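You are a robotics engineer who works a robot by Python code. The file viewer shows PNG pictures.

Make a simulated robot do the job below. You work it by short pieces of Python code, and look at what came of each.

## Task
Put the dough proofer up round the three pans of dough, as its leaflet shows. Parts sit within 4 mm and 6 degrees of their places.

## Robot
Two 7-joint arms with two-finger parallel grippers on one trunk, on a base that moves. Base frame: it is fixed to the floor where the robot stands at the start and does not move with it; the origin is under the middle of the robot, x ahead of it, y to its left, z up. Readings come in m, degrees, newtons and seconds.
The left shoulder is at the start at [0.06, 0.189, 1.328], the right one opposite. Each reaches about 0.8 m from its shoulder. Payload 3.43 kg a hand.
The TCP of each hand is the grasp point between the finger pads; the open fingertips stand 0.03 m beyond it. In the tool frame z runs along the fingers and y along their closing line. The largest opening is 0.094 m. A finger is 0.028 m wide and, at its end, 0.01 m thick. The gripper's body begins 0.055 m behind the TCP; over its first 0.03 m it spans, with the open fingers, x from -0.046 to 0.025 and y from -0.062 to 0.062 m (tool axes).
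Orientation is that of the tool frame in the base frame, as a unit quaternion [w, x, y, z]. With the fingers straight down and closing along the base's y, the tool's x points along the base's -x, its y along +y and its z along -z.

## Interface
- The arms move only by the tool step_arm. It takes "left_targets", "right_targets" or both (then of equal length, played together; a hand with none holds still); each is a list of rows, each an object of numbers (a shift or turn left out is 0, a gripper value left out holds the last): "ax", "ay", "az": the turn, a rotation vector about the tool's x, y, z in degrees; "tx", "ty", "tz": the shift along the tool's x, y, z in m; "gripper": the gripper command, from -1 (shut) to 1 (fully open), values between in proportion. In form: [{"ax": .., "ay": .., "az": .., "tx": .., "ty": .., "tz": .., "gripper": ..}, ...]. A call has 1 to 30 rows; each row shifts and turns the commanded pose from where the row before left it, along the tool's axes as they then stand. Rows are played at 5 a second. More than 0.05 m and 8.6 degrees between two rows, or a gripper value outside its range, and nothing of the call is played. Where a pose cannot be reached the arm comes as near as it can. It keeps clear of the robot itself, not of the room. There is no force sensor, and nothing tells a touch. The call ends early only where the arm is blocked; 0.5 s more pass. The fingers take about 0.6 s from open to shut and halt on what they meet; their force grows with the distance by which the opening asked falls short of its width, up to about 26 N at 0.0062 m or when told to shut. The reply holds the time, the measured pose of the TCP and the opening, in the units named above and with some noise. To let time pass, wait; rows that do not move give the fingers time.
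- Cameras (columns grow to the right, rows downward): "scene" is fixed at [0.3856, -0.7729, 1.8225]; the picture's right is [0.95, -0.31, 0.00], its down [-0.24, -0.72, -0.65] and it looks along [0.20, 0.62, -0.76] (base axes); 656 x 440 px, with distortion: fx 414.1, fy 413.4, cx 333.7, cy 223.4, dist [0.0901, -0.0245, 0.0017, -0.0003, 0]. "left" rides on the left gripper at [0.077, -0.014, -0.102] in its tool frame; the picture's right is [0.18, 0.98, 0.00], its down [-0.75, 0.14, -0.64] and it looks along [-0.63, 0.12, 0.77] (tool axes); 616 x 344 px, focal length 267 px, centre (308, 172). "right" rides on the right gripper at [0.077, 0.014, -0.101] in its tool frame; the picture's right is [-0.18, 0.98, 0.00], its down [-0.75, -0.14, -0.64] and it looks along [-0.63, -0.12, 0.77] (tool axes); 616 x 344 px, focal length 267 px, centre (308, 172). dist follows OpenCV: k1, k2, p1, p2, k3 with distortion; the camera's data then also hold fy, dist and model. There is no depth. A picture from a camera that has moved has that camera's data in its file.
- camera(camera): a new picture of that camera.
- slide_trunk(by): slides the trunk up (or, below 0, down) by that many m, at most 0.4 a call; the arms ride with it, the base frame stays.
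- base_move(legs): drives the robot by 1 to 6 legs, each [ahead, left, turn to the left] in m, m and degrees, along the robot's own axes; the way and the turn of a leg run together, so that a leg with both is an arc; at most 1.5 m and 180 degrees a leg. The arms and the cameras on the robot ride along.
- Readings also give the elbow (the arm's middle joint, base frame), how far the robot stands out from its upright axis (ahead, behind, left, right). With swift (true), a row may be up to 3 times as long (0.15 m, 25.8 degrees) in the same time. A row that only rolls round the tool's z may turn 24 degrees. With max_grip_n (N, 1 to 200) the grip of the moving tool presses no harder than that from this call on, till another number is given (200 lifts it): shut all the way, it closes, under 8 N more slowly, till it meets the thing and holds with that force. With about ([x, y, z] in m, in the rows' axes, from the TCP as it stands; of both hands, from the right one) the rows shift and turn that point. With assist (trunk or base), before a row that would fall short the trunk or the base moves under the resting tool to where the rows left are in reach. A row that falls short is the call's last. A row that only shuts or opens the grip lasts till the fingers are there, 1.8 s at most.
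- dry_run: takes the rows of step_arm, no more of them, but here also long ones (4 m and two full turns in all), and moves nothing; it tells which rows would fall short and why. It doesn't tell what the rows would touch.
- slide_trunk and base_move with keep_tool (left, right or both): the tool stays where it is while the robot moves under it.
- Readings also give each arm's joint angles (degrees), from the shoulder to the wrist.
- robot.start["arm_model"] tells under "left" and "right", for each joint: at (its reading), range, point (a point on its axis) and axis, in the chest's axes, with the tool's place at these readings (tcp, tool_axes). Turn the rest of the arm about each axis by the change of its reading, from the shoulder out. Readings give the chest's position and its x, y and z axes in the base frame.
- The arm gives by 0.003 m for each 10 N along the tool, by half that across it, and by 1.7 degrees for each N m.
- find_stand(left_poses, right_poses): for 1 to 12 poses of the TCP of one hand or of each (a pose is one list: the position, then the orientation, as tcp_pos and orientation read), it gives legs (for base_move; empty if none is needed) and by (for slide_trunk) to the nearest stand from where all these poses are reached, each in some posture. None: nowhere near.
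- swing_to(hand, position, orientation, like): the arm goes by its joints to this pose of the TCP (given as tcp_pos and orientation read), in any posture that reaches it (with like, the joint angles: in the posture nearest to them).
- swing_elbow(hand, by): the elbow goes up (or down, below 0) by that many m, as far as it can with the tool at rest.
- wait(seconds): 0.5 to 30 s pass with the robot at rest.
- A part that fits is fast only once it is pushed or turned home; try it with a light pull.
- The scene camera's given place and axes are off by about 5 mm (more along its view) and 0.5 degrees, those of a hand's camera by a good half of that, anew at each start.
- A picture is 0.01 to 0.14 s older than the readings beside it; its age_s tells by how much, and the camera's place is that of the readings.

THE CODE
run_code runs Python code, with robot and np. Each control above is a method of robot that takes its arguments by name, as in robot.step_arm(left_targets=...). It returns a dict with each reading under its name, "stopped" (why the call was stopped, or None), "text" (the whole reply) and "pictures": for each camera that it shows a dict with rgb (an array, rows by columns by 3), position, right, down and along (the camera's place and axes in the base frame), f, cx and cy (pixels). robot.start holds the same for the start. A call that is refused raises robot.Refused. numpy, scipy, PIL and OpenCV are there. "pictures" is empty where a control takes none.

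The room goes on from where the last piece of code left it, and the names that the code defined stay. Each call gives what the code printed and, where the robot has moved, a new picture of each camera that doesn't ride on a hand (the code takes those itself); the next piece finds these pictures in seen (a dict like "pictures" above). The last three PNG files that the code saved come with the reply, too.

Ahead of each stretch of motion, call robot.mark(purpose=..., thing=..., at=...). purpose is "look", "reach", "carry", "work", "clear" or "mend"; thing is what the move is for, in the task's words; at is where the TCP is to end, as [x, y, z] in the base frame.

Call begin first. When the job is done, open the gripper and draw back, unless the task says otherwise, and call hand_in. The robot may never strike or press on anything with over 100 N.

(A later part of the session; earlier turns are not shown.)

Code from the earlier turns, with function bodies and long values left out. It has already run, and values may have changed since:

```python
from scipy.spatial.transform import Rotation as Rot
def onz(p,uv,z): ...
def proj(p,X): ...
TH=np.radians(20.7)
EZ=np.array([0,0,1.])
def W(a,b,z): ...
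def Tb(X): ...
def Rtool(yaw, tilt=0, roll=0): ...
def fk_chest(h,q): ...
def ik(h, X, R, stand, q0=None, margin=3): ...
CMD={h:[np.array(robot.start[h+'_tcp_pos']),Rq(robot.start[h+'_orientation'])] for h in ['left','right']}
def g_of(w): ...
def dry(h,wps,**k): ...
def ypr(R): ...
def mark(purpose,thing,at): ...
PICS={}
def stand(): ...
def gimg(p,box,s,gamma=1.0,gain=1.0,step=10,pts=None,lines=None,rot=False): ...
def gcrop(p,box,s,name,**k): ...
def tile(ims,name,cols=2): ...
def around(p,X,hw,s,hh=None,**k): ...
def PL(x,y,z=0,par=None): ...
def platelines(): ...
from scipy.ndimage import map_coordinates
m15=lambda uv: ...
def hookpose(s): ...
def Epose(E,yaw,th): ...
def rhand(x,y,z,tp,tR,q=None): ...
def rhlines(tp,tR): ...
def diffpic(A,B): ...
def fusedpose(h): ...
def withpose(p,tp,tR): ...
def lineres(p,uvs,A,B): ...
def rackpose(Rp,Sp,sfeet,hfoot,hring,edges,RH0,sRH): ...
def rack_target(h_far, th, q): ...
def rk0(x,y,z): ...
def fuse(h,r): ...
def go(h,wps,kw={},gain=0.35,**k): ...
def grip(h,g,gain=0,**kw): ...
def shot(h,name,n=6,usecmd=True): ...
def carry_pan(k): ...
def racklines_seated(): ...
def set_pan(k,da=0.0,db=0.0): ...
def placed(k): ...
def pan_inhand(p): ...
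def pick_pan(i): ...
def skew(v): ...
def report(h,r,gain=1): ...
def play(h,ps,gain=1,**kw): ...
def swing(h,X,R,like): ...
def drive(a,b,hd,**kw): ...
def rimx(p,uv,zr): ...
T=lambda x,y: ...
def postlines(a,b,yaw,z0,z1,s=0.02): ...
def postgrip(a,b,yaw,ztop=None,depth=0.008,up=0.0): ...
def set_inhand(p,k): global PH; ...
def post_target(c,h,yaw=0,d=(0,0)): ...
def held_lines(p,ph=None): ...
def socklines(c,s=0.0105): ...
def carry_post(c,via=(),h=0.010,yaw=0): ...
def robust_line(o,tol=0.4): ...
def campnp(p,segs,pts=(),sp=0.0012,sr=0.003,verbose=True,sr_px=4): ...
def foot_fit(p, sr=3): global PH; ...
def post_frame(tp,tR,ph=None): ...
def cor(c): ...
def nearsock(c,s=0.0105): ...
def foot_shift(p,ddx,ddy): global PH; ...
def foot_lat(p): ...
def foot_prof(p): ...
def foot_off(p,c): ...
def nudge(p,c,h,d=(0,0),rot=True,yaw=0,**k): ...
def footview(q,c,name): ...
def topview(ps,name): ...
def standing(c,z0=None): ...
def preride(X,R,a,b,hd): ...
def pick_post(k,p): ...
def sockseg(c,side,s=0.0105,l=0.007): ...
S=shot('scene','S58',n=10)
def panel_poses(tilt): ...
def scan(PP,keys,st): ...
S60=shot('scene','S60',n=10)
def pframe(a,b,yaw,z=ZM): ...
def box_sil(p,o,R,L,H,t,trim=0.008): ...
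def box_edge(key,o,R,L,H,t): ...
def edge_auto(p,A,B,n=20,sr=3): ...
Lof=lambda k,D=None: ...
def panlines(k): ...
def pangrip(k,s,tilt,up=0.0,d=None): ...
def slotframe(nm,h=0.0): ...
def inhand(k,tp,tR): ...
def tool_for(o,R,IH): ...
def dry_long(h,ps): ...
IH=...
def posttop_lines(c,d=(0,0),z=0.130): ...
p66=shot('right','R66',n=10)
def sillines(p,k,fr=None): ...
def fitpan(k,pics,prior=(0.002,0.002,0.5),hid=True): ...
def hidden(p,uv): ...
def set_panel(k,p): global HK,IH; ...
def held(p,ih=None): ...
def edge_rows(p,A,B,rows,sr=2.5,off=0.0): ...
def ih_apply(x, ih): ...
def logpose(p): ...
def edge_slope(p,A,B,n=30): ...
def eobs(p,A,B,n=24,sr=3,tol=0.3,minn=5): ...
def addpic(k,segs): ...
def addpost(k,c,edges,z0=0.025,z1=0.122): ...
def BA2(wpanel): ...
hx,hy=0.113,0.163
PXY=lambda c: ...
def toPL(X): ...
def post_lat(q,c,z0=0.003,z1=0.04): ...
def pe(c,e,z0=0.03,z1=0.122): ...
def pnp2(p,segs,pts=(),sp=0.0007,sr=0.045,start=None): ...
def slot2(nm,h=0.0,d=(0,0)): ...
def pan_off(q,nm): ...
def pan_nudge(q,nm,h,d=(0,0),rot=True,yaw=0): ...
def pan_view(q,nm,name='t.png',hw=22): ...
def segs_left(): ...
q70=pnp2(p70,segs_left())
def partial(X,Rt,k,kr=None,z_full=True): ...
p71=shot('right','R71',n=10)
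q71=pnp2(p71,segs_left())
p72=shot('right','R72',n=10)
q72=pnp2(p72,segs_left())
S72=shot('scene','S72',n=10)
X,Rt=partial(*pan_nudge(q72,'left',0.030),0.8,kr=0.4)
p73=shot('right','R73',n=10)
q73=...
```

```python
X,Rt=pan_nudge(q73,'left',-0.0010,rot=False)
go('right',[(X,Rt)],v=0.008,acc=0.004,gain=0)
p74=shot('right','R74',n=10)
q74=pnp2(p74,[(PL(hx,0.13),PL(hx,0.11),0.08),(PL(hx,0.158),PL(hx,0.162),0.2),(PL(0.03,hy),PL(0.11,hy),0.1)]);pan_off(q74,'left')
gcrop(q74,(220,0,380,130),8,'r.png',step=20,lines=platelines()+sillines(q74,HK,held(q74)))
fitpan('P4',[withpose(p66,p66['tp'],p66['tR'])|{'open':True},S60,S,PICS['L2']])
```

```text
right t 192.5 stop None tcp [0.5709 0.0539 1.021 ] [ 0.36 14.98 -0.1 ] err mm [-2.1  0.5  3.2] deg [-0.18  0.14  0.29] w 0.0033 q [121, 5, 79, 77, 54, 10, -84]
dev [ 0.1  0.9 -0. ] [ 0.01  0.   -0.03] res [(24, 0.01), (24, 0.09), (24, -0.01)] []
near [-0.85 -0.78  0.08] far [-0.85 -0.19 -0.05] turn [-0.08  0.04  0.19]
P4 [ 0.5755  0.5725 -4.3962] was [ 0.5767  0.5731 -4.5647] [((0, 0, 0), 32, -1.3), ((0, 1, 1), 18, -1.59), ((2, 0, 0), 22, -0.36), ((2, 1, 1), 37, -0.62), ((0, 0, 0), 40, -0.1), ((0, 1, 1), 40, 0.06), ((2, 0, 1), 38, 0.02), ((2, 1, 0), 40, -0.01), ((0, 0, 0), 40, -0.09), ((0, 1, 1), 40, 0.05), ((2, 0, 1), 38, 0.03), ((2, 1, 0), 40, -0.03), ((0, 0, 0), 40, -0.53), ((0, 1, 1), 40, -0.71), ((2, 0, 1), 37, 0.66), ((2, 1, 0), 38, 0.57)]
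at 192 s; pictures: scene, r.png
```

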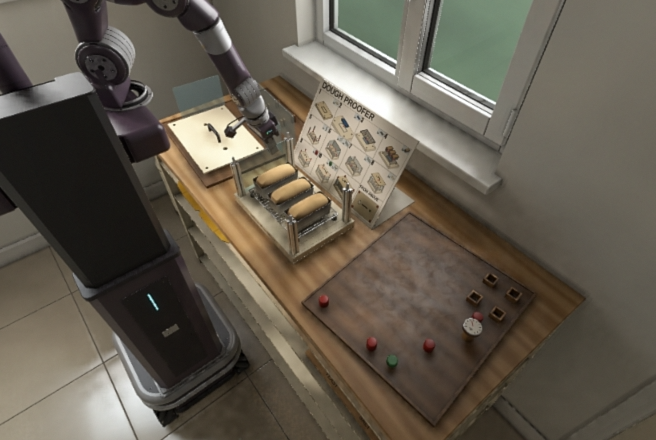

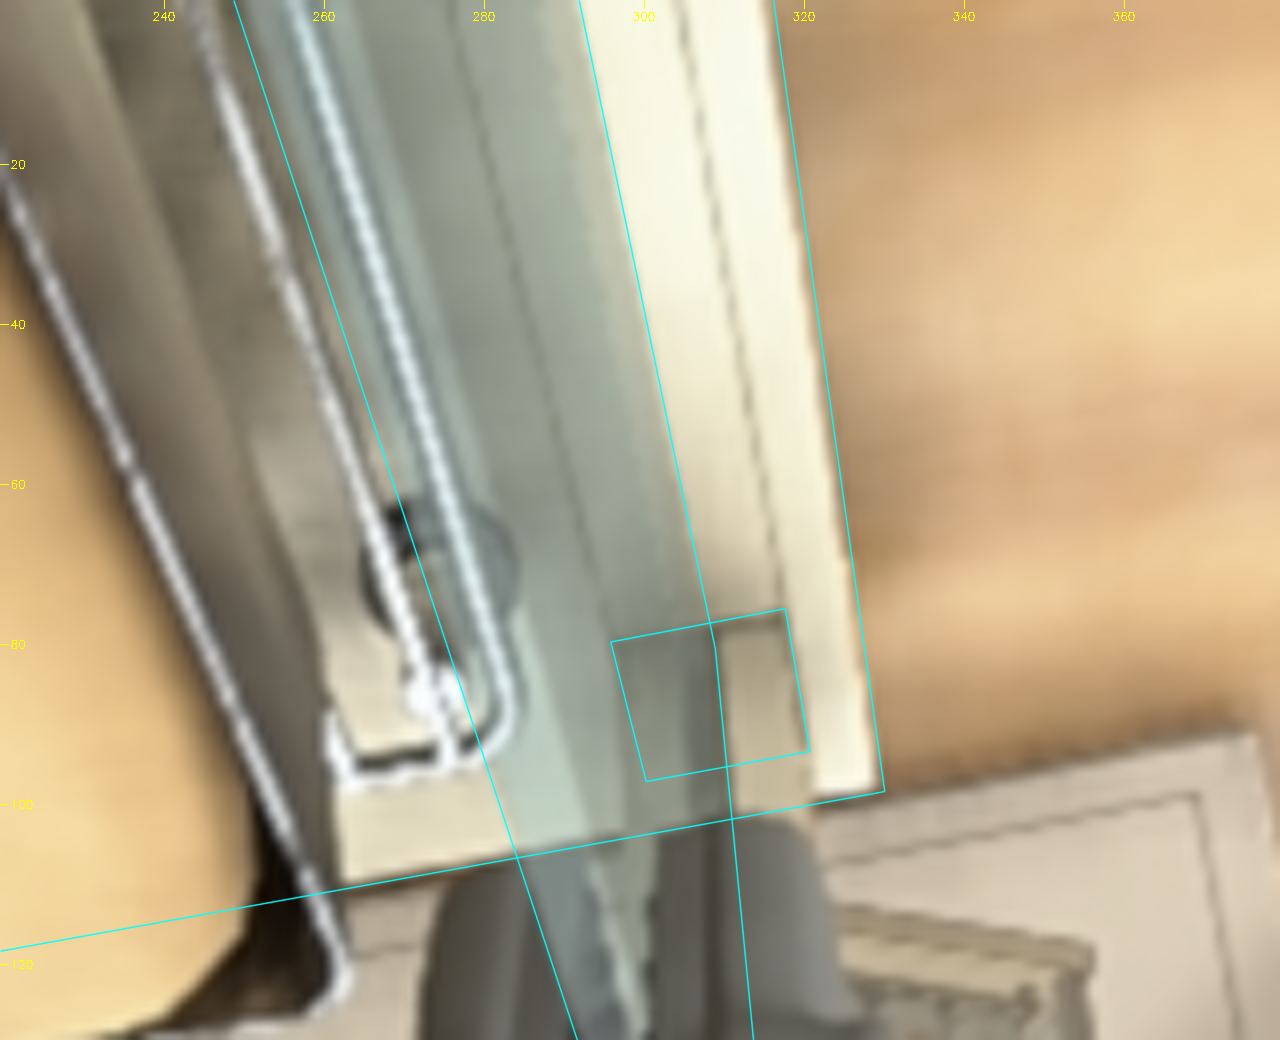

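```python
p0=CMD['right'][0].copy()
mark('clear','side panel',p0+EZ*0.07)
grip('right',g_of(0.022),gain=0.5)
p0=CMD['right'][0].copy()
Xg,Rg=pangrip('P4',0.035,15)
mark('reach','side panel',Xg)
wps=[(p0+EZ*0.075,None,None),(Xg+W(0,-0.08,0.085),Rg,g_of(0.026)),(Xg+EZ*0.055,Rg,g_of(0.026))]
dry('right',wps,blend=[0.025,0.04])
go('right',wps,v=0.045,blend=[0.025,0.04],acc=0.013)
p75=shot('right','R75',n=10);p75['open']=True
fitpan('P4',[p75],prior=(0.0002,0.002,0.5))
tile([gimg(p75,(255,0,345,150),6,step=10),gimg(p75,(255,0,345,150),6,step=10,lines=sillines(p75,'P4'))],'t.png')
S75=shot('scene','S75',n=6);gcrop(S75,(200,110,380,280),6,'s.png',step=20)
```

```text
right t 193.0 stop None tcp [0.571  0.0548 1.0171] [ 0.34 14.88 -0.16] err mm [-2.   1.4 -0.7] deg [-0.24  0.24  0.27] w 0.0224 q [121, 5, 80, 76, 54, 10, -84]
17 rows; every row is in reach
right t 197.3 stop None tcp [0.6073 0.5721 1.0502] [-4.39 15.02  0.04] err mm [-0.5  2.1 -0.2] deg [ 0.04 -0.02  0.01] w 0.0255 q [38, 65, -12, 94, 152, -27, -99]
P4 [ 0.5755  0.572  -4.114 ] was [ 0.5755  0.5725 -4.3962] [((0, 0, 1), 20, 0.15), ((0, 1, 0), 9, -0.39), ((2, 1, 1), 40, 0.09)]
at 197 s; pictures: scene, t.png, s.png
```

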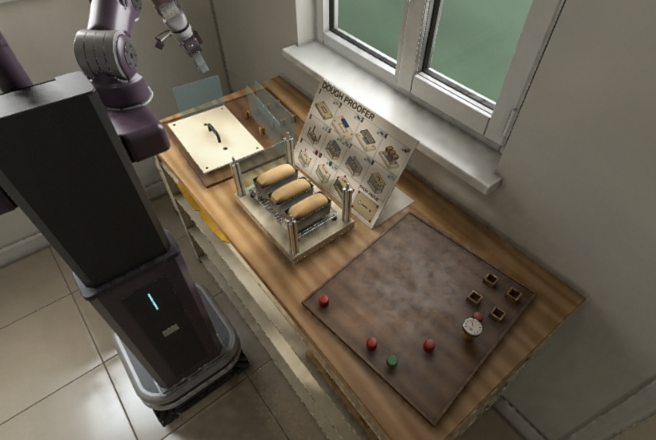

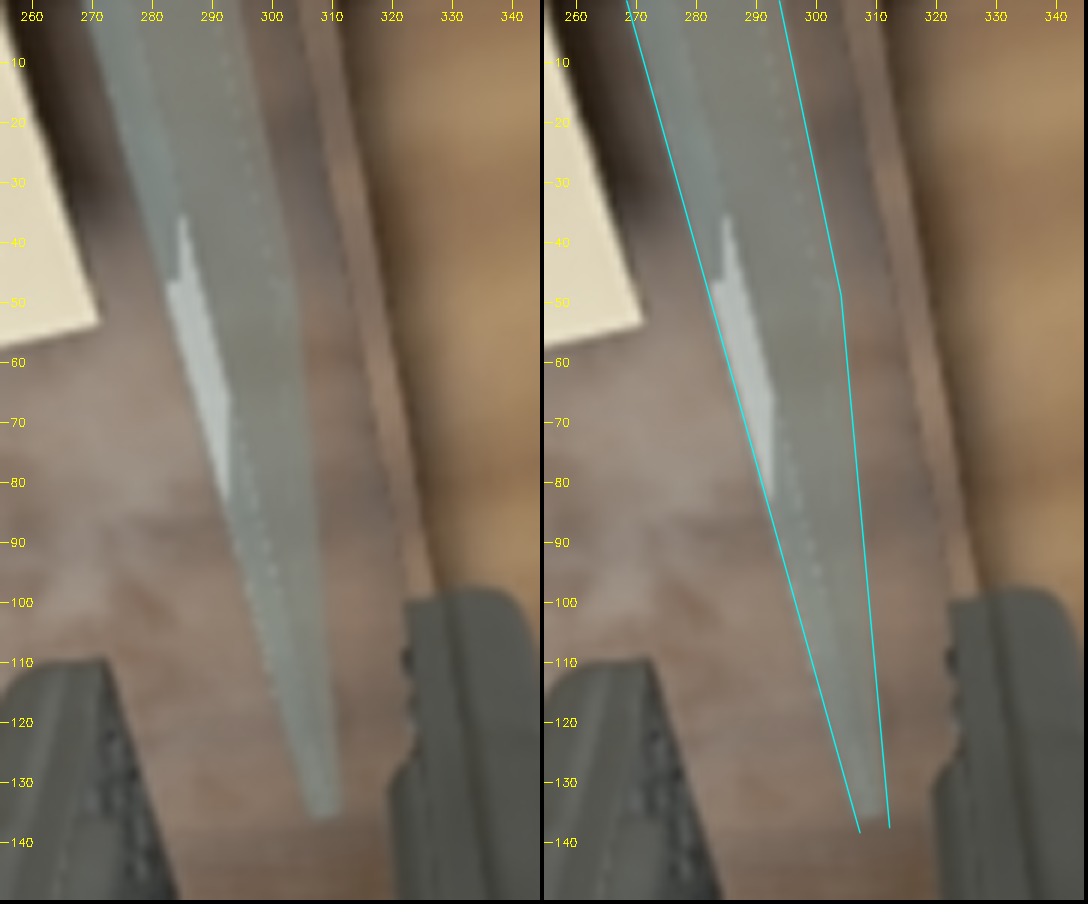

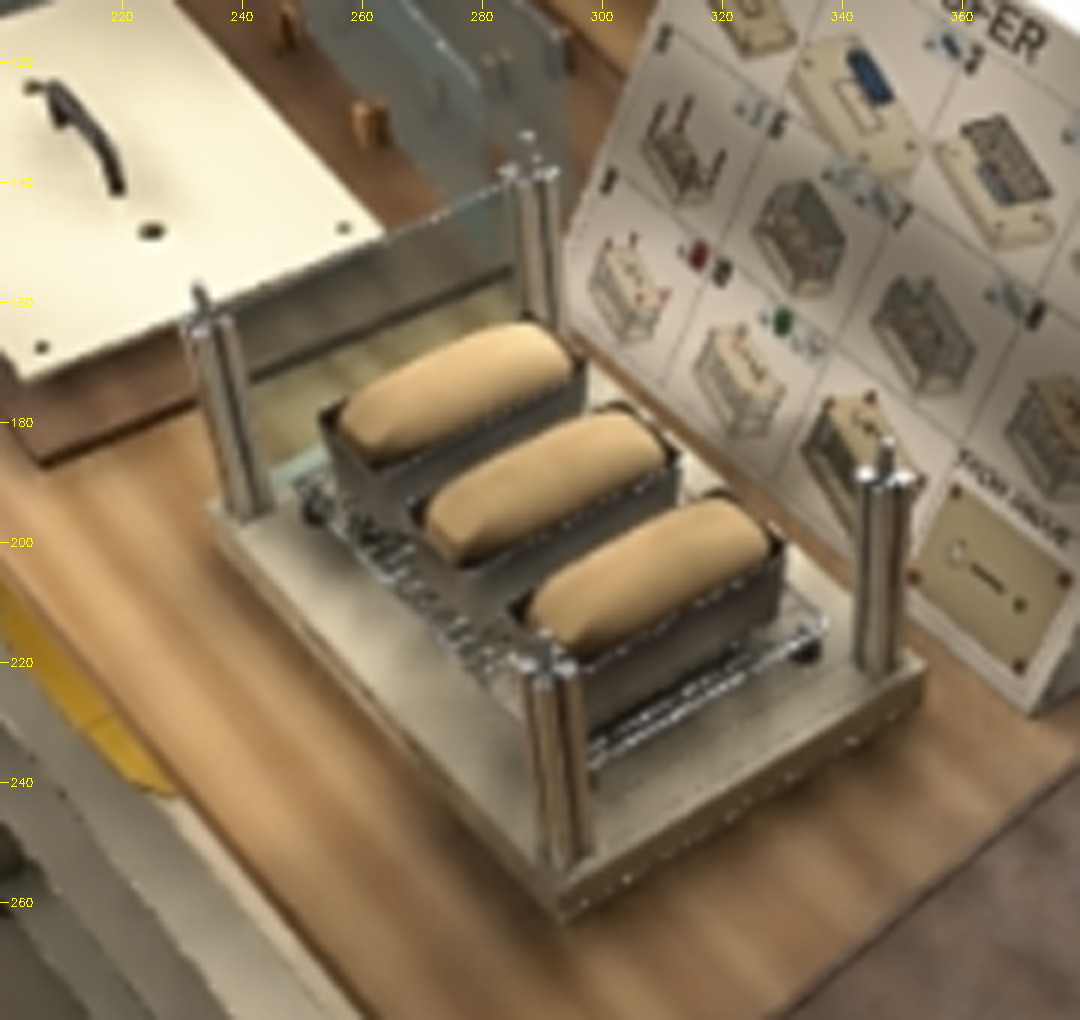

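```python
CMD['right'][0]=(p75['tp']+CMD['right'][0])/2
Xg,Rg=pangrip('P4',0.035,15)
go('right',[(Xg+EZ*0.03,Rg,g_of(0.022)),(Xg,Rg,g_of(0.018))],v=0.018,acc=0.01,blend=0.012)
grip('right',-1)
p76=shot('right','R76',n=10)
set_panel('P4',p76)
def edge_report(p):
    fr=held(p);L=Lof(HK)
    for key,rows in[((0,0,1),range(3,100,8)),((0,1,1),range(3,100,8)),((0,0,0),range(3,76,6)),((0,1,0),range(3,76,6)),((2,1,1),range(84,100,3))]:
        o=edge_rows(p,*box_edge(key,*fr,L,0.129,0.004),rows,sr=2.0);print(key,' '.join(f'{x[2]:.1f}({x[1]:.0f})' for x in o))
def chamfer_prof(p,n=11):
    o,R=held(p);L=Lof(HK)/2;m=proj(p,[o+R@np.array(x) for x in[(L-0.03,0,0),(L-0.004,0,0),(L,0,0.004),(L,0,0.03)]]);v0=int(m[1:3,1].mean());vs=np.arange(v0-n,v0+n)
    im=p['rgb'].mean(2);print('model marks',m[1:3,1].round(2),[(int(v),round(float(np.mean([map_coordinates(im,[[v],[u+k]],order=1)[0] for k in(-0.7,0,0.7)])),1)) for v,u in zip(vs,np.interp(vs,m[:,1],m[:,0]))])
edge_report(p76);chamfer_prof(p76)
gcrop(p76,(270,40,330,110),12,'t.png',step=5,gain=1.4)
ST2=(0.076,-0.33,90)
Xs,Rs=tool_for(*slot2('right',0.185),IH)
Xr,Rr=preride(Xs,Rs,*ST2);print(Tb(Xr))
p0,R0=CMD['right'][0].copy(),CMD['right'][1].copy()
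wps=[(p0+EZ*0.03,None,None,0.015),(p0+EZ*0.16,None),(Xr,Rr)]
dry('right',wps,blend=[0.01,0.06])
```

```text
right t 199.4 stop None tcp [0.6076 0.5695 0.9966] [-4.12 14.86 -0.12] err mm [-0.1 -0.2  1.2] deg [-0.11  0.15 -0.04] w 0.0185 q [38, 72, -10, 90, 147, -23, -94]
right t 200.1 stop None tcp [0.6079 0.5701 0.997 ] [-4.15 14.84 -0.19] err mm [0.3 0.5 1.1] deg [-0.18  0.17 -0.08] w 0.0036 q [38, 72, -10, 90, 147, -23, -95]
(array([0.0673, 0.    , 0.1269]), array([[-0.9663,  0.    , -0.2574],
       [ 0.    ,  1.    ,  0.    ],
       [ 0.2574,  0.    , -0.9663]]))
(0, 0, 1) 0.5(47) 0.4(50) 0.3(51) 0.2(51) 0.3(49) 0.4(48) 0.2(55) 0.4(40) 0.7(24) 0.9(12) 0.7(6) 0.0(6) 1.0(7)
(0, 1, 1) -0.4(4) -0.4(4) -0.5(3) 0.0(2) 0.0(3) 1.4(2) 0.1(2) 0.1(4) -0.1(6) -0.0(7) 0.0(8) 0.0(7) -0.3(10)
(0, 0, 0) 1.5(3) 1.8(4) 1.7(4) 1.5(3) 1.7(4) 1.7(3) 1.5(3) 1.8(3) 1.6(3) 1.3(3) 0.9(1) 1.6(3) -0.1(2)
(0, 1, 0) 1.0(21) 0.9(19) 1.0(17) 1.0(18) 0.9(19) 0.9(12) 0.9(14) 1.0(16) 0.8(19) 0.7(12) 0.9(9) 1.0(9) 0.8(9)
(2, 1, 1) 0.6(9) 0.7(11) 0.7(12) 0.5(10) 0.4(8) 0.5(7)
model marks [75.67 81.82] [(67, 130.1), (68, 131.4), (69, 130.6), (70, 129.7), (71, 129.6), (72, 129.2), (73, 129.5), (74, 130.3), (75, 129.3), (76, 130.1), (77, 134.5), (78, 135.8), (79, 134.9), (80, 133.9), (81, 133.8), (82, 132.5), (83, 130.2), (84, 129.5), (85, 128.6), (86, 127.1), (87, 125.9), (88, 125.1)]
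[0.5728 0.2406 1.2073]
16 rows; right hand would fall short: row 16 (row 16: joint 4, 5 at its end (1 is at the shoulder); short by 0.011 m and 1.0 degrees; another posture of the arm reaches the last pose; with assist the robot looks for a place from which the rows are in reach)
at 200 s; pictures: scene, t.png
```

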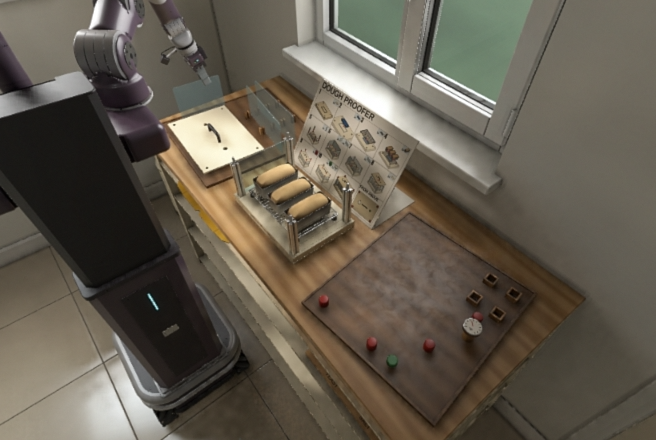

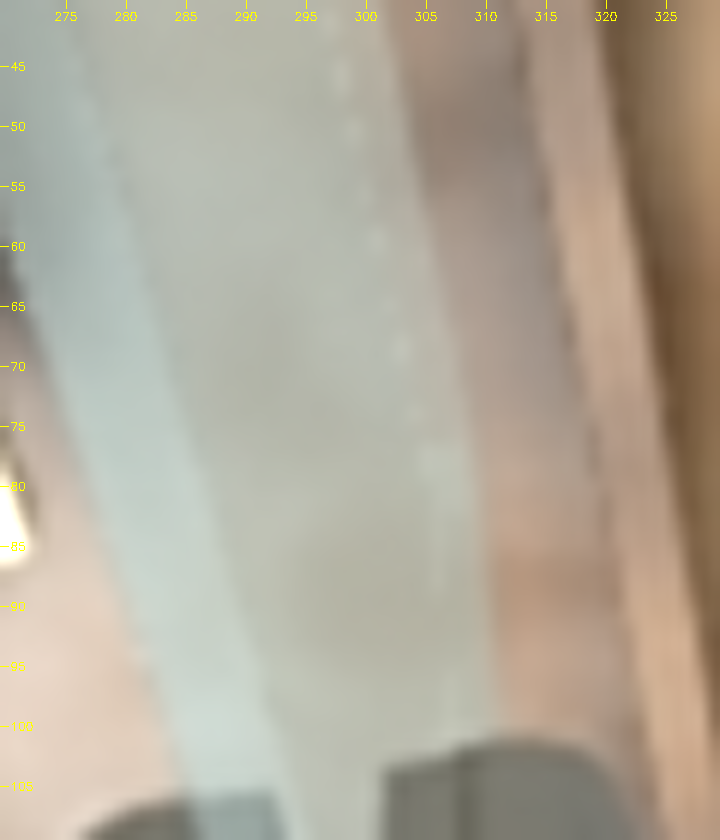

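```python
IH=ih_apply([0,0,0,0.0008,0],IH)
for st in[(0.076,-0.42,90),(0.076,-0.48,90),(0.03,-0.36,90),(0.0,-0.33,90)]:
    seq=[(p0+EZ*0.16,R0)]+[preride(*tool_for(*slot2('right',h),IH),*st) for h in(0.185,0.13,0.06,0.0)]
    print(st,end=' ');dry_long('right',seq)
    for h in(0.185,0.13,0.0): print('   ',ik('right',*tool_for(*slot2('right',h),IH),(*st,1.323),[60,40,-10,120,155,-25,-120],margin=0))
```

```text
(0.076, -0.42, 90) every row is in reach
    (array([  64.,   21.,  -10.,  139.,  158.,  -18., -134.]), 0.0)
    (array([  64.,   21.,    8.,  131.,  132.,   -9., -107.]), 0.0)
    (array([ 64.,   3.,  80.,  79., 123.,  -8., -98.]), 0.0)
(0.076, -0.48, 90) every row is in reach
    (array([  54.,   25.,  -11.,  133.,  157.,  -23., -123.]), 0.0)
    (array([  54.,   31.,   -5.,  131.,  139.,  -13., -105.]), 0.0)
    (array([ 54.,  15.,  66.,  81., 122., -10., -87.]), 0.0)
(0.03, -0.36, 90) right hand would fall short: row 2 (row 2: joint 5 at its end (1 is at the shoulder); short by 0.029 m and 1.0 degrees; another posture of the arm reaches the last pose; with assist the robot looks for a place from which the rows are in reach)
    (array([  76.,   25.,  -12.,  136.,  164.,  -17., -152.]), 7.2)
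    (array([  77.,   32.,   -8.,  135.,  154.,   -7., -142.]), 0.0)
    (array([ 78.,   0.,  90.,  64., -16.,  12.,  27.]), 0.0)
(0.0, -0.33, 90) right hand would fall short: row 2, 3 (row 2: joint 5 at its end (1 is at the shoulder); short by 0.073 m and 1.0 degrees; another posture of the arm reaches the last pose; with assist the robot looks for a place from which the rows are in reach)
    (array([  81.,   28.,  -12.,  131.,  164.,  -18., -157.]), 16.0)
    (array([  83.,   37.,  -12.,  132.,  164.,   -9., -158.]), 4.3)
    (array([  84.,   23.,   54.,   86.,  133.,   -2., -127.]), 0.0)
at 200 s; pictures: scene
```

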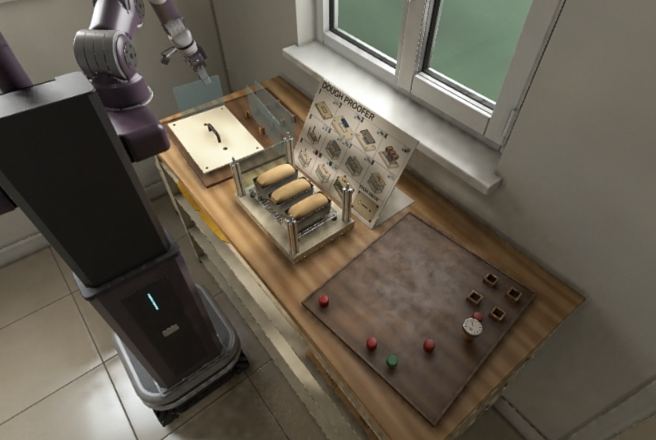

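```python
ST2=(0.04,-0.28,90)
Xs,Rs=tool_for(*slot2('right',0.185),IH);Xr,Rr=preride(Xs,Rs,*ST2)
st=(*stand(),1.323)
qa,e=ik('right',p0+EZ*0.19,R0,st,[38,50,-12,100,155,-33,-103],margin=0);print(qa,e)
qb,e=ik('right',Xr,Rr,st,[90,10,20,110,0,25,0]);print(qb,e,Tb(Xr))
for h in(0.13,0.06,0.0): print(ik('right',*tool_for(*slot2('right',h),IH),(*ST2,1.323),qb))
def fks(q,st):
    p,R,_=fk_chest('right',q);Rb=Rot.from_euler('z',np.degrees(TH)+st[2],degrees=True).as_matrix();return W(st[0],st[1],st[3])+Rb@p,Rb@R
for t in np.linspace(0,1,9):
    X,R=fks(qa+(qb-qa)*t,st);o,Rp=X+R@IH[0],R@IH[1]
    print(round(t,2),Tb(X).round(3),ypr(R).round(0),[Tb(o+Rp@np.array([s*0.089,0,0])).round(3).tolist() for s in(-1,1)])
```

```text
[  38.   50.  -14.   95.  161.  -42. -111.] 0.0
[ 93.   3.  23. 119.   2.  20.  -4.] 0.0 [0.6077 0.1904 1.2073]
(array([ 93.,   9.,  29., 118.,   4.,   9.,  -6.]), 0.0)
(array([ 93.,  23.,  30., 117.,  -9.,  -4.,   6.]), 0.0)
(array([ 93.,  30.,  39., 107.,  -3., -11.,   1.]), 0.0)
0.0 [0.607 0.57  1.186] [-4. 15. -0.] [[0.488, 0.578, 1.045], [0.665, 0.566, 1.046]]
0.12 [0.679 0.517 1.21 ] [-8. 28.  2.] [[0.594, 0.532, 1.046], [0.766, 0.51, 1.087]]
0.25 [0.728 0.469 1.235] [-10.  37.   6.] [[0.672, 0.49, 1.06], [0.835, 0.465, 1.128]]
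0.38 [0.755 0.426 1.254] [-11.  42.  10.] [[0.716, 0.452, 1.075], [0.872, 0.431, 1.158]]
0.5 [0.76  0.386 1.261] [-9. 43. 12.] [[0.723, 0.415, 1.082], [0.878, 0.4, 1.168]]
0.62 [0.745 0.345 1.257] [-6. 40. 13.] [[0.697, 0.373, 1.081], [0.858, 0.366, 1.158]]
0.75 [0.713 0.299 1.243] [-3. 34. 11.] [[0.644, 0.322, 1.073], [0.813, 0.322, 1.132]]
0.88 [0.666 0.247 1.226] [-1. 25.  7.] [[0.572, 0.26, 1.067], [0.747, 0.262, 1.099]]
1.0 [0.608 0.188 1.21 ] [-1. 15.  0.] [[0.488, 0.191, 1.07], [0.666, 0.187, 1.07]]
at 200 s; pictures: none, as the robot has not moved
```

```python
ST2=(0.076,-0.47,90)
Xs,Rs=tool_for(*slot2('right',0.18),IH);Xr,Rr=preride(Xs,Rs,*ST2)
wps=[(p0+EZ*0.03,None,None,0.015),(p0+W(-0.005,-0.01,0.15),None),(Xr,Rr)]
dry('right',wps,blend=[0.01,0.07])
mark('carry','side panel',tool_for(*slot2('right',0.0),IH)[0])
go('right',wps,blend=[0.01,0.07],v=0.04,acc=0.012)
p77=shot('right','R77',n=10);edge_report(p77);chamfer_prof(p77)
drive(*ST2)
X,Rt=tool_for(*slot2('right',0.160),IH)
go('right',[(X,Rt)],v=0.012,acc=0.006)
p78=shot('right','R78',n=10)
gcrop(p78,(0,0,616,220),3,'r.png',step=50,lines=standing('BL')+standing('BR')+platelines()+sillines(p78,HK,held(p78)))
gcrop(p77,(0,0,616,220),3,'t.png',step=50)
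```

```text
12 rows; every row is in reach
right t 202.8 stop None tcp [0.5724 0.3816 1.2026] [-0.02 14.72 -0.03] err mm [-0.3  1.   0.2] deg [-0.02  0.2   0.08] w 0.0 q [55, 23, -7, 133, 156, -21, -124]
(0, 0, 1) -0.2(0) 1.1(15) 0.7(3) -0.7(9) 1.6(7) 0.1(56) -0.9(17) 1.6(8) -1.2(33) -1.6(8) 0.3(7) -0.7(9) -0.9(10)
(0, 1, 1) -1.6(0) 0.7(2) 1.1(1) -0.4(5) 1.2(4) 0.0(1) -1.3(3) 1.4(2) -0.3(3) -0.7(3) -0.5(3) 1.5(0) -1.1(2)
(0, 0, 0) 0.5(2) 1.5(2) -1.3(1) -0.9(1) 0.6(3) -1.0(4) -0.9(1) 0.3(1) -0.8(0) -1.2(1) -0.3(1) -1.3(2) 1.6(2)
(0, 1, 0) 0.7(16) 0.4(1) 1.6(0) 1.0(0) 1.7(1) -1.2(1) -0.8(3) 0.5(2) 1.6(0) 0.9(2) 1.4(2) 1.1(4) -1.1(2)
(2, 1, 1) 1.2(2) 0.8(1) 1.0(1) 1.1(5) 0.7(2) 0.9(1)
model marks [76.39 82.53] [(68, 119.4), (69, 120.6), (70, 121.4), (71, 120.7), (72, 120.1), (73, 119.2), (74, 120.0), (75, 120.8), (76, 122.9), (77, 124.9), (78, 125.7), (79, 126.0), (80, 125.5), (81, 124.4), (82, 123.8), (83, 122.9), (84, 122.6), (85, 122.3), (86, 121.7), (87, 121.5), (88, 121.0), (89, 120.6)]
drive stop None False stand [ 0.074 -0.454 89.6  ] chest [ 0.0768 -0.4571  1.3248] turn [0.1  0.09]
left t 206.9 stop None tcp [-0.103   0.2123  1.0919] [110.13  28.04   0.04] err mm [-1.4 -0.4  0.8] deg [-0.05 -0.14 -0.13] w 0.0198 q [-4, 60, 8, 65, -29, 24, 49]
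right t 206.9 stop None tcp [ 0.5714 -0.2242  1.2025] [ 0.06 14.91  0.05] err mm [-0.3  0.5  0. ] deg [0.06 0.   0.08] w 0.0 q [55, 23, -7, 133, 156, -20, -124]
right t 208.1 stop None tcp [ 0.5734 -0.2351  1.1843] [ 0.09 14.88  0.05] err mm [ 0.4 -0.2  1.9] deg [ 0.05  0.03 -0.09] w 0.0 q [57, 24, -5, 134, 150, -16, -119]
at 208 s; pictures: scene, r.png, t.png
```

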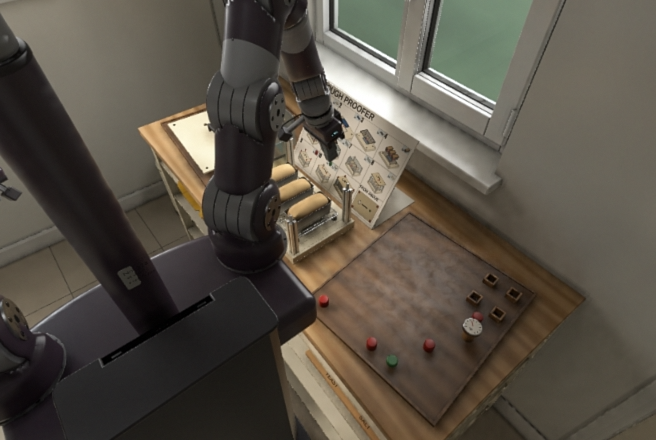

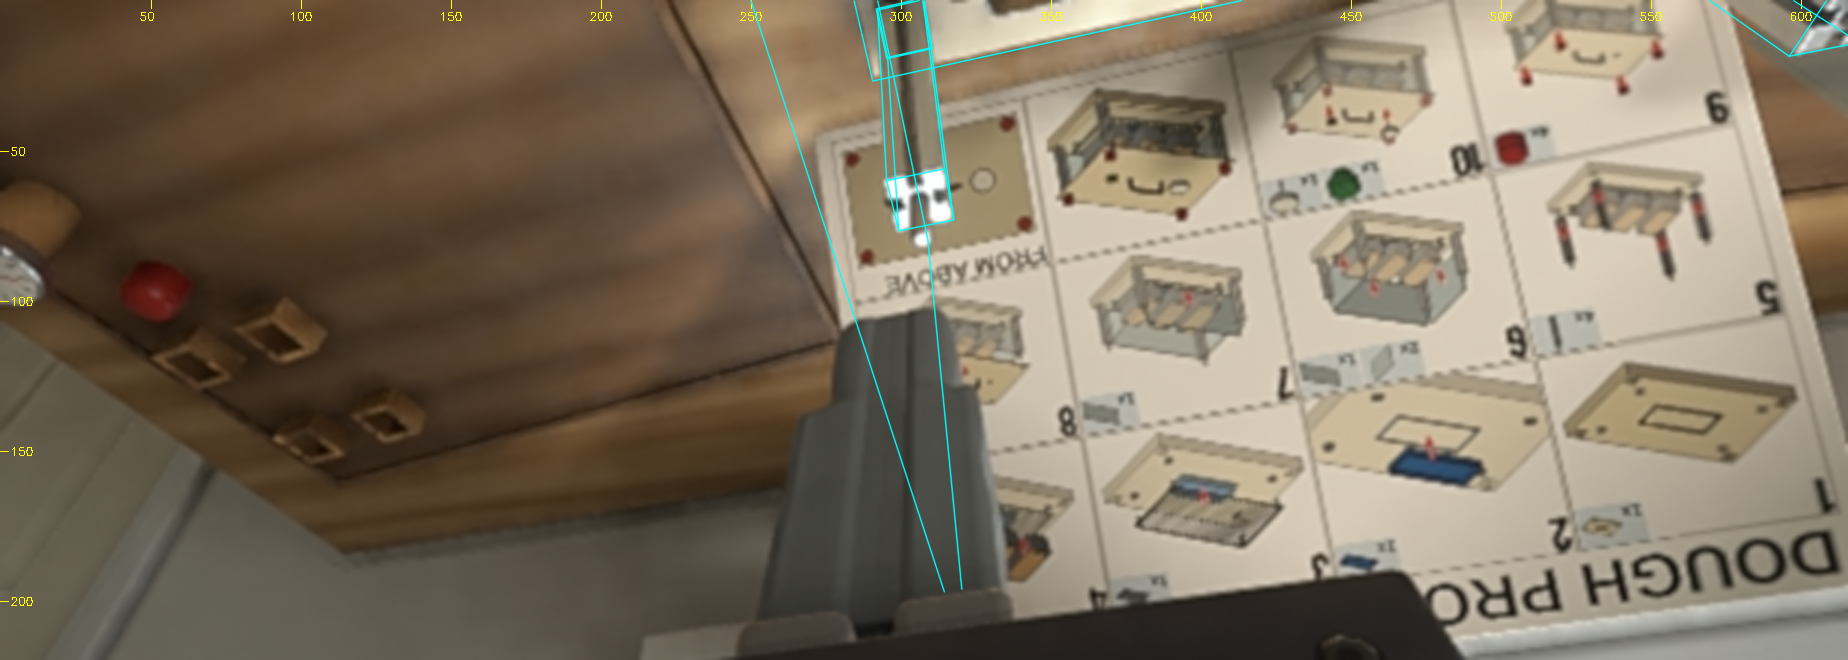

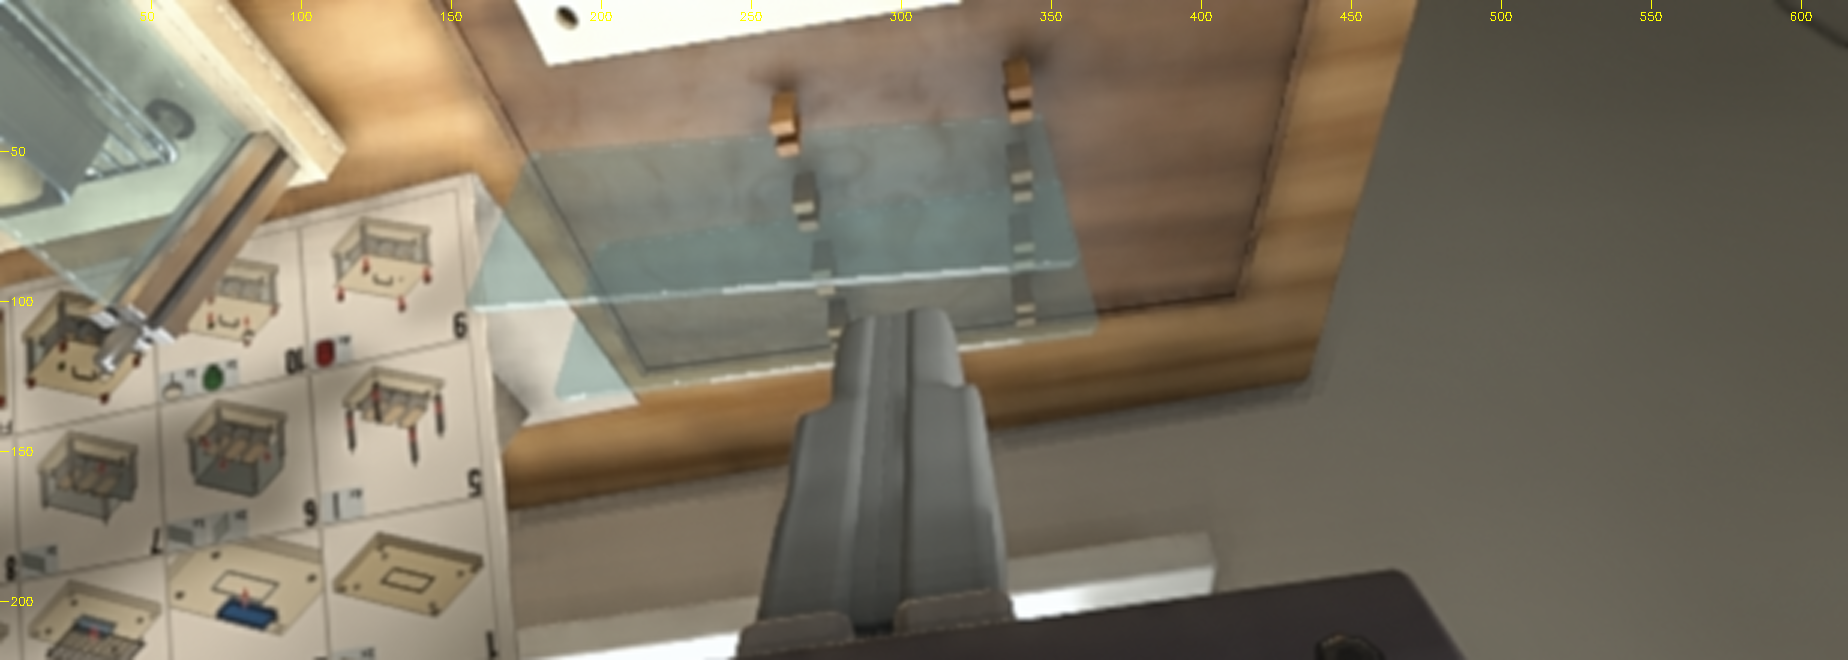

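```python
S78=shot('scene','S78',n=10);L78=shot('left','L78',n=6)
tile([gimg(s_,(90,60,260,260),4,step=20,gamma=0.8) for s_ in (S75,S78)],'s.png')
gcrop(L78,(0,0,616,344),2.5,'l.png',step=50,rot=True,gamma=0.75)
gcrop(p77,(0,0,616,344),2.5,'r.png',step=50,rot=True,gamma=0.75)
```

```text
at 208 s; pictures: s.png, l.png, r.png
```

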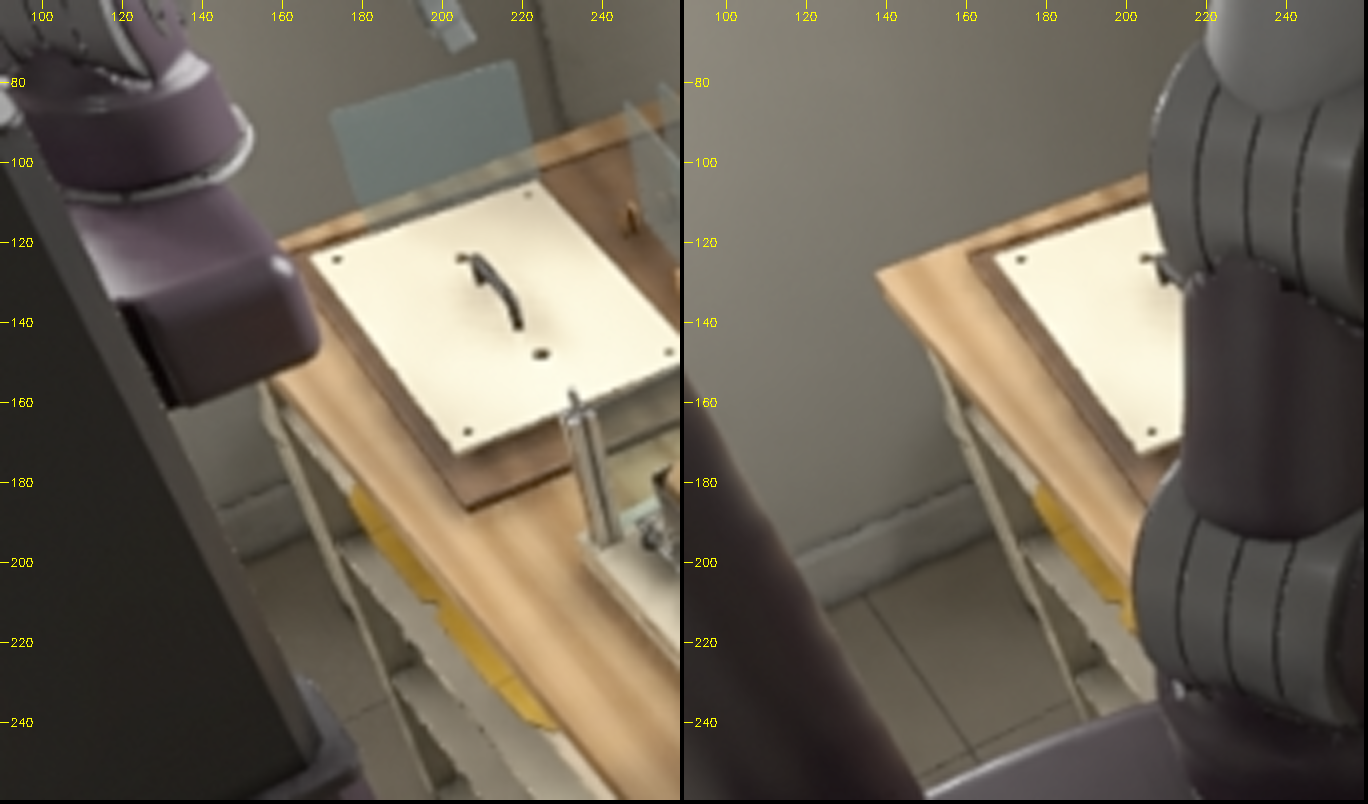

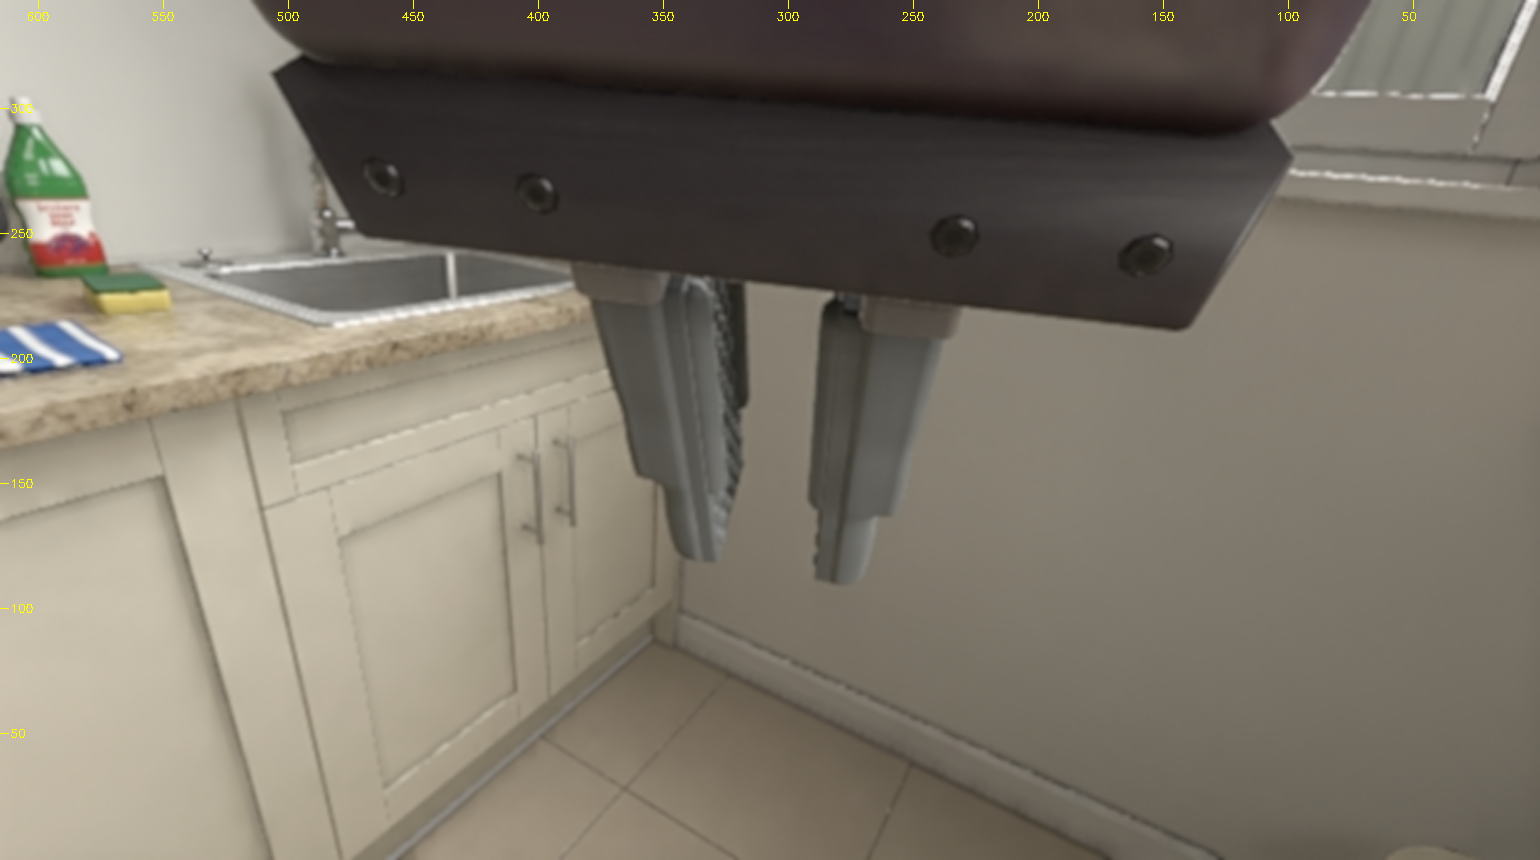

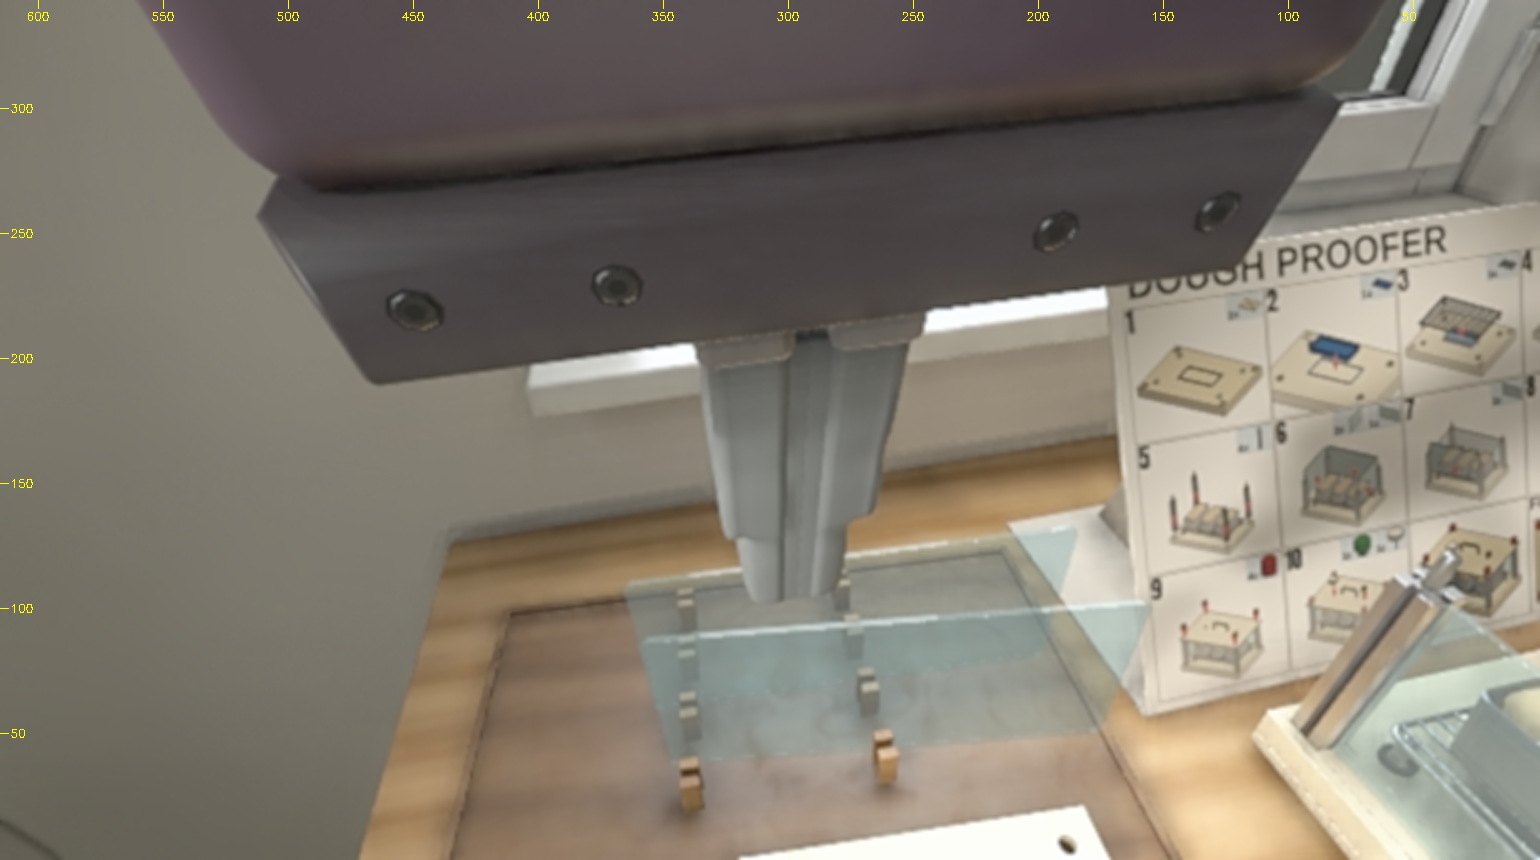

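```python
X=W(0.09,0.06,1.14);R=Rtool(45,12)
mark('mend','side panel',X)
dry('left',[(X,R,None)])
go('left',[(X,R,None)],v=0.04)
L79=shot('left','L79',n=6)
gcrop(L79,(0,0,616,344),2.5,'l.png',step=50,rot=True,gamma=0.75)
```

```text
12 rows; every row is in reach
left t 211.1 stop None tcp [0.0901 0.0594 1.1412] [45.09 12.04 -0.06] err mm [ 0.1 -0.6  1.2] deg [-0.01 -0.07  0.08] w 0.0198 q [-22, 42, 8, 88, 9, 32, -30]
at 211 s; pictures: scene, l.png
```

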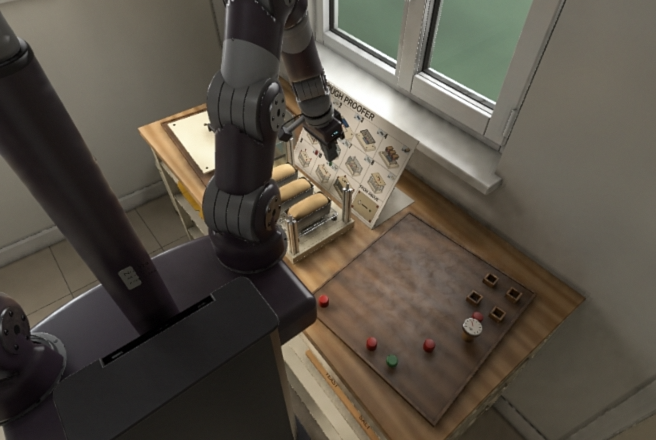

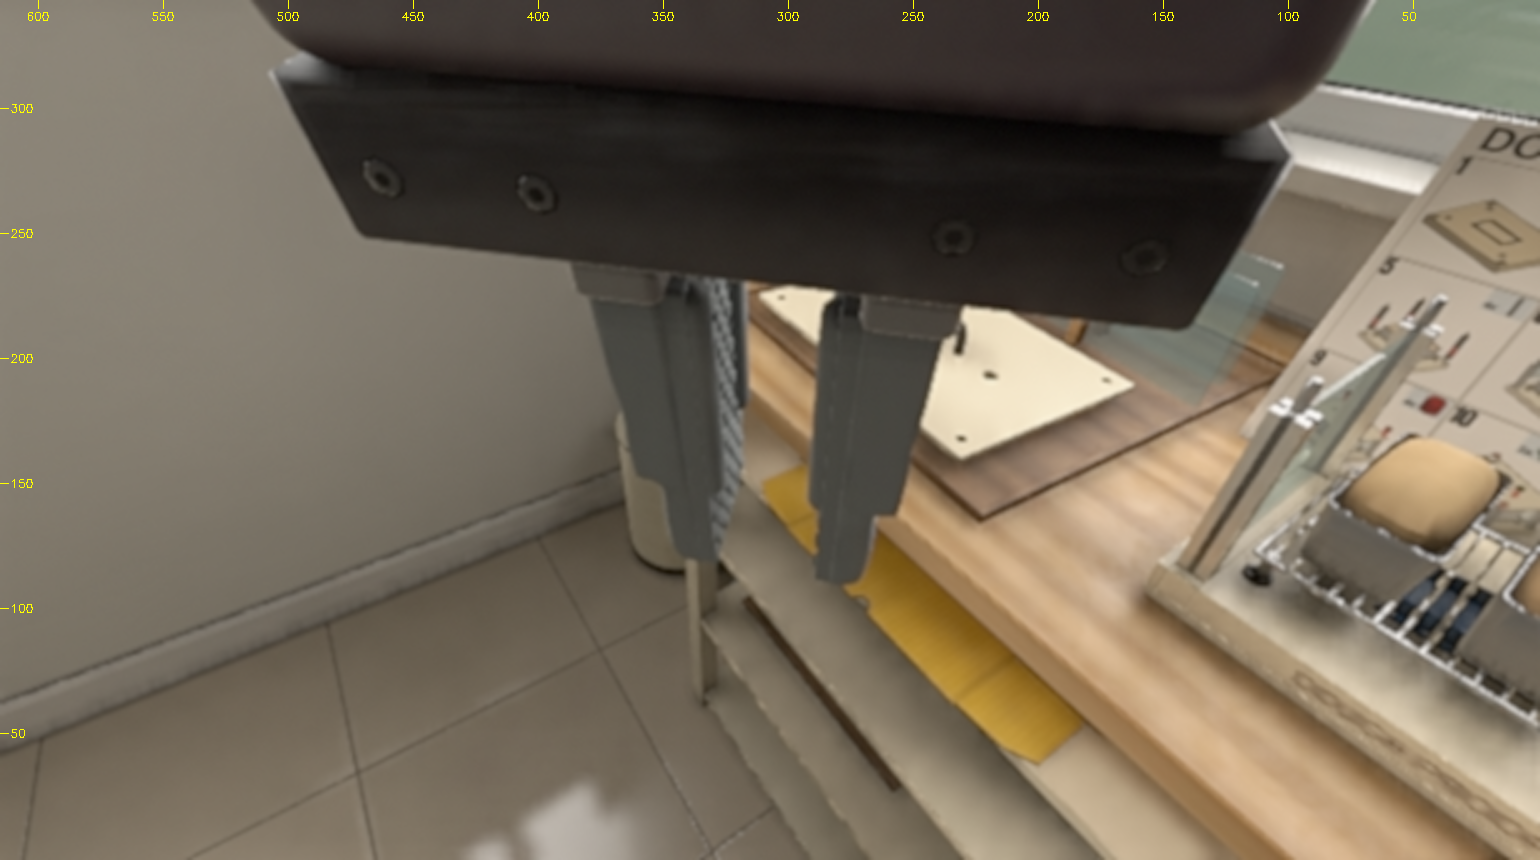

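```python
for nm,uv in dict(wall1=(615,41),wall2=(483,95),wall3=(400,128),binL=(362,125),binF=(347,114),leg=(333,61)).items(): print(nm,Tb(onz(L79,uv,0)).round(3))
mark('mend','side panel',CMD['left'][0]+W(0,0.76,0))
drive(0.06,0.30,90)
L80=shot('left','L80',n=8);R80=shot('right','R80',n=4)
gcrop(L80,(0,0,616,344),2.5,'l.png',step=50,rot=True,gamma=0.7)
gcrop(R80,(0,0,616,344),2.5,'r.png',step=50,rot=True,gamma=0.7)
```

```text
wall1 [-0.722  1.189  0.   ]
wall2 [-0.208  1.191  0.   ]
wall3 [0.237 1.185 0.   ]
binL [0.418 1.04  0.   ]
binF [0.454 0.917 0.   ]
leg [0.357 0.591 0.   ]
drive stop None False stand [ 0.067  0.298 89.2  ] chest [0.0689 0.3003 1.3254] turn [-0.47 -0.5 ]
left t 215.6 stop None tcp [0.0856 0.8164 1.1411] [44.57 12.18 -0.01] err mm [-0.3 -0.2  0.5] deg [ 0.14 -0.1   0.05] w 0.0198 q [-22, 42, 8, 88, 9, 31, -30]
right t 215.6 stop None tcp [0.5661 0.517  1.1831] [-0.46 14.88  0.05] err mm [-0.4 -0.8  0.2] deg [ 0.05  0.03 -0.14] w 0.0 q [57, 24, -5, 134, 150, -16, -119]
at 216 s; pictures: scene, l.png, r.png
```

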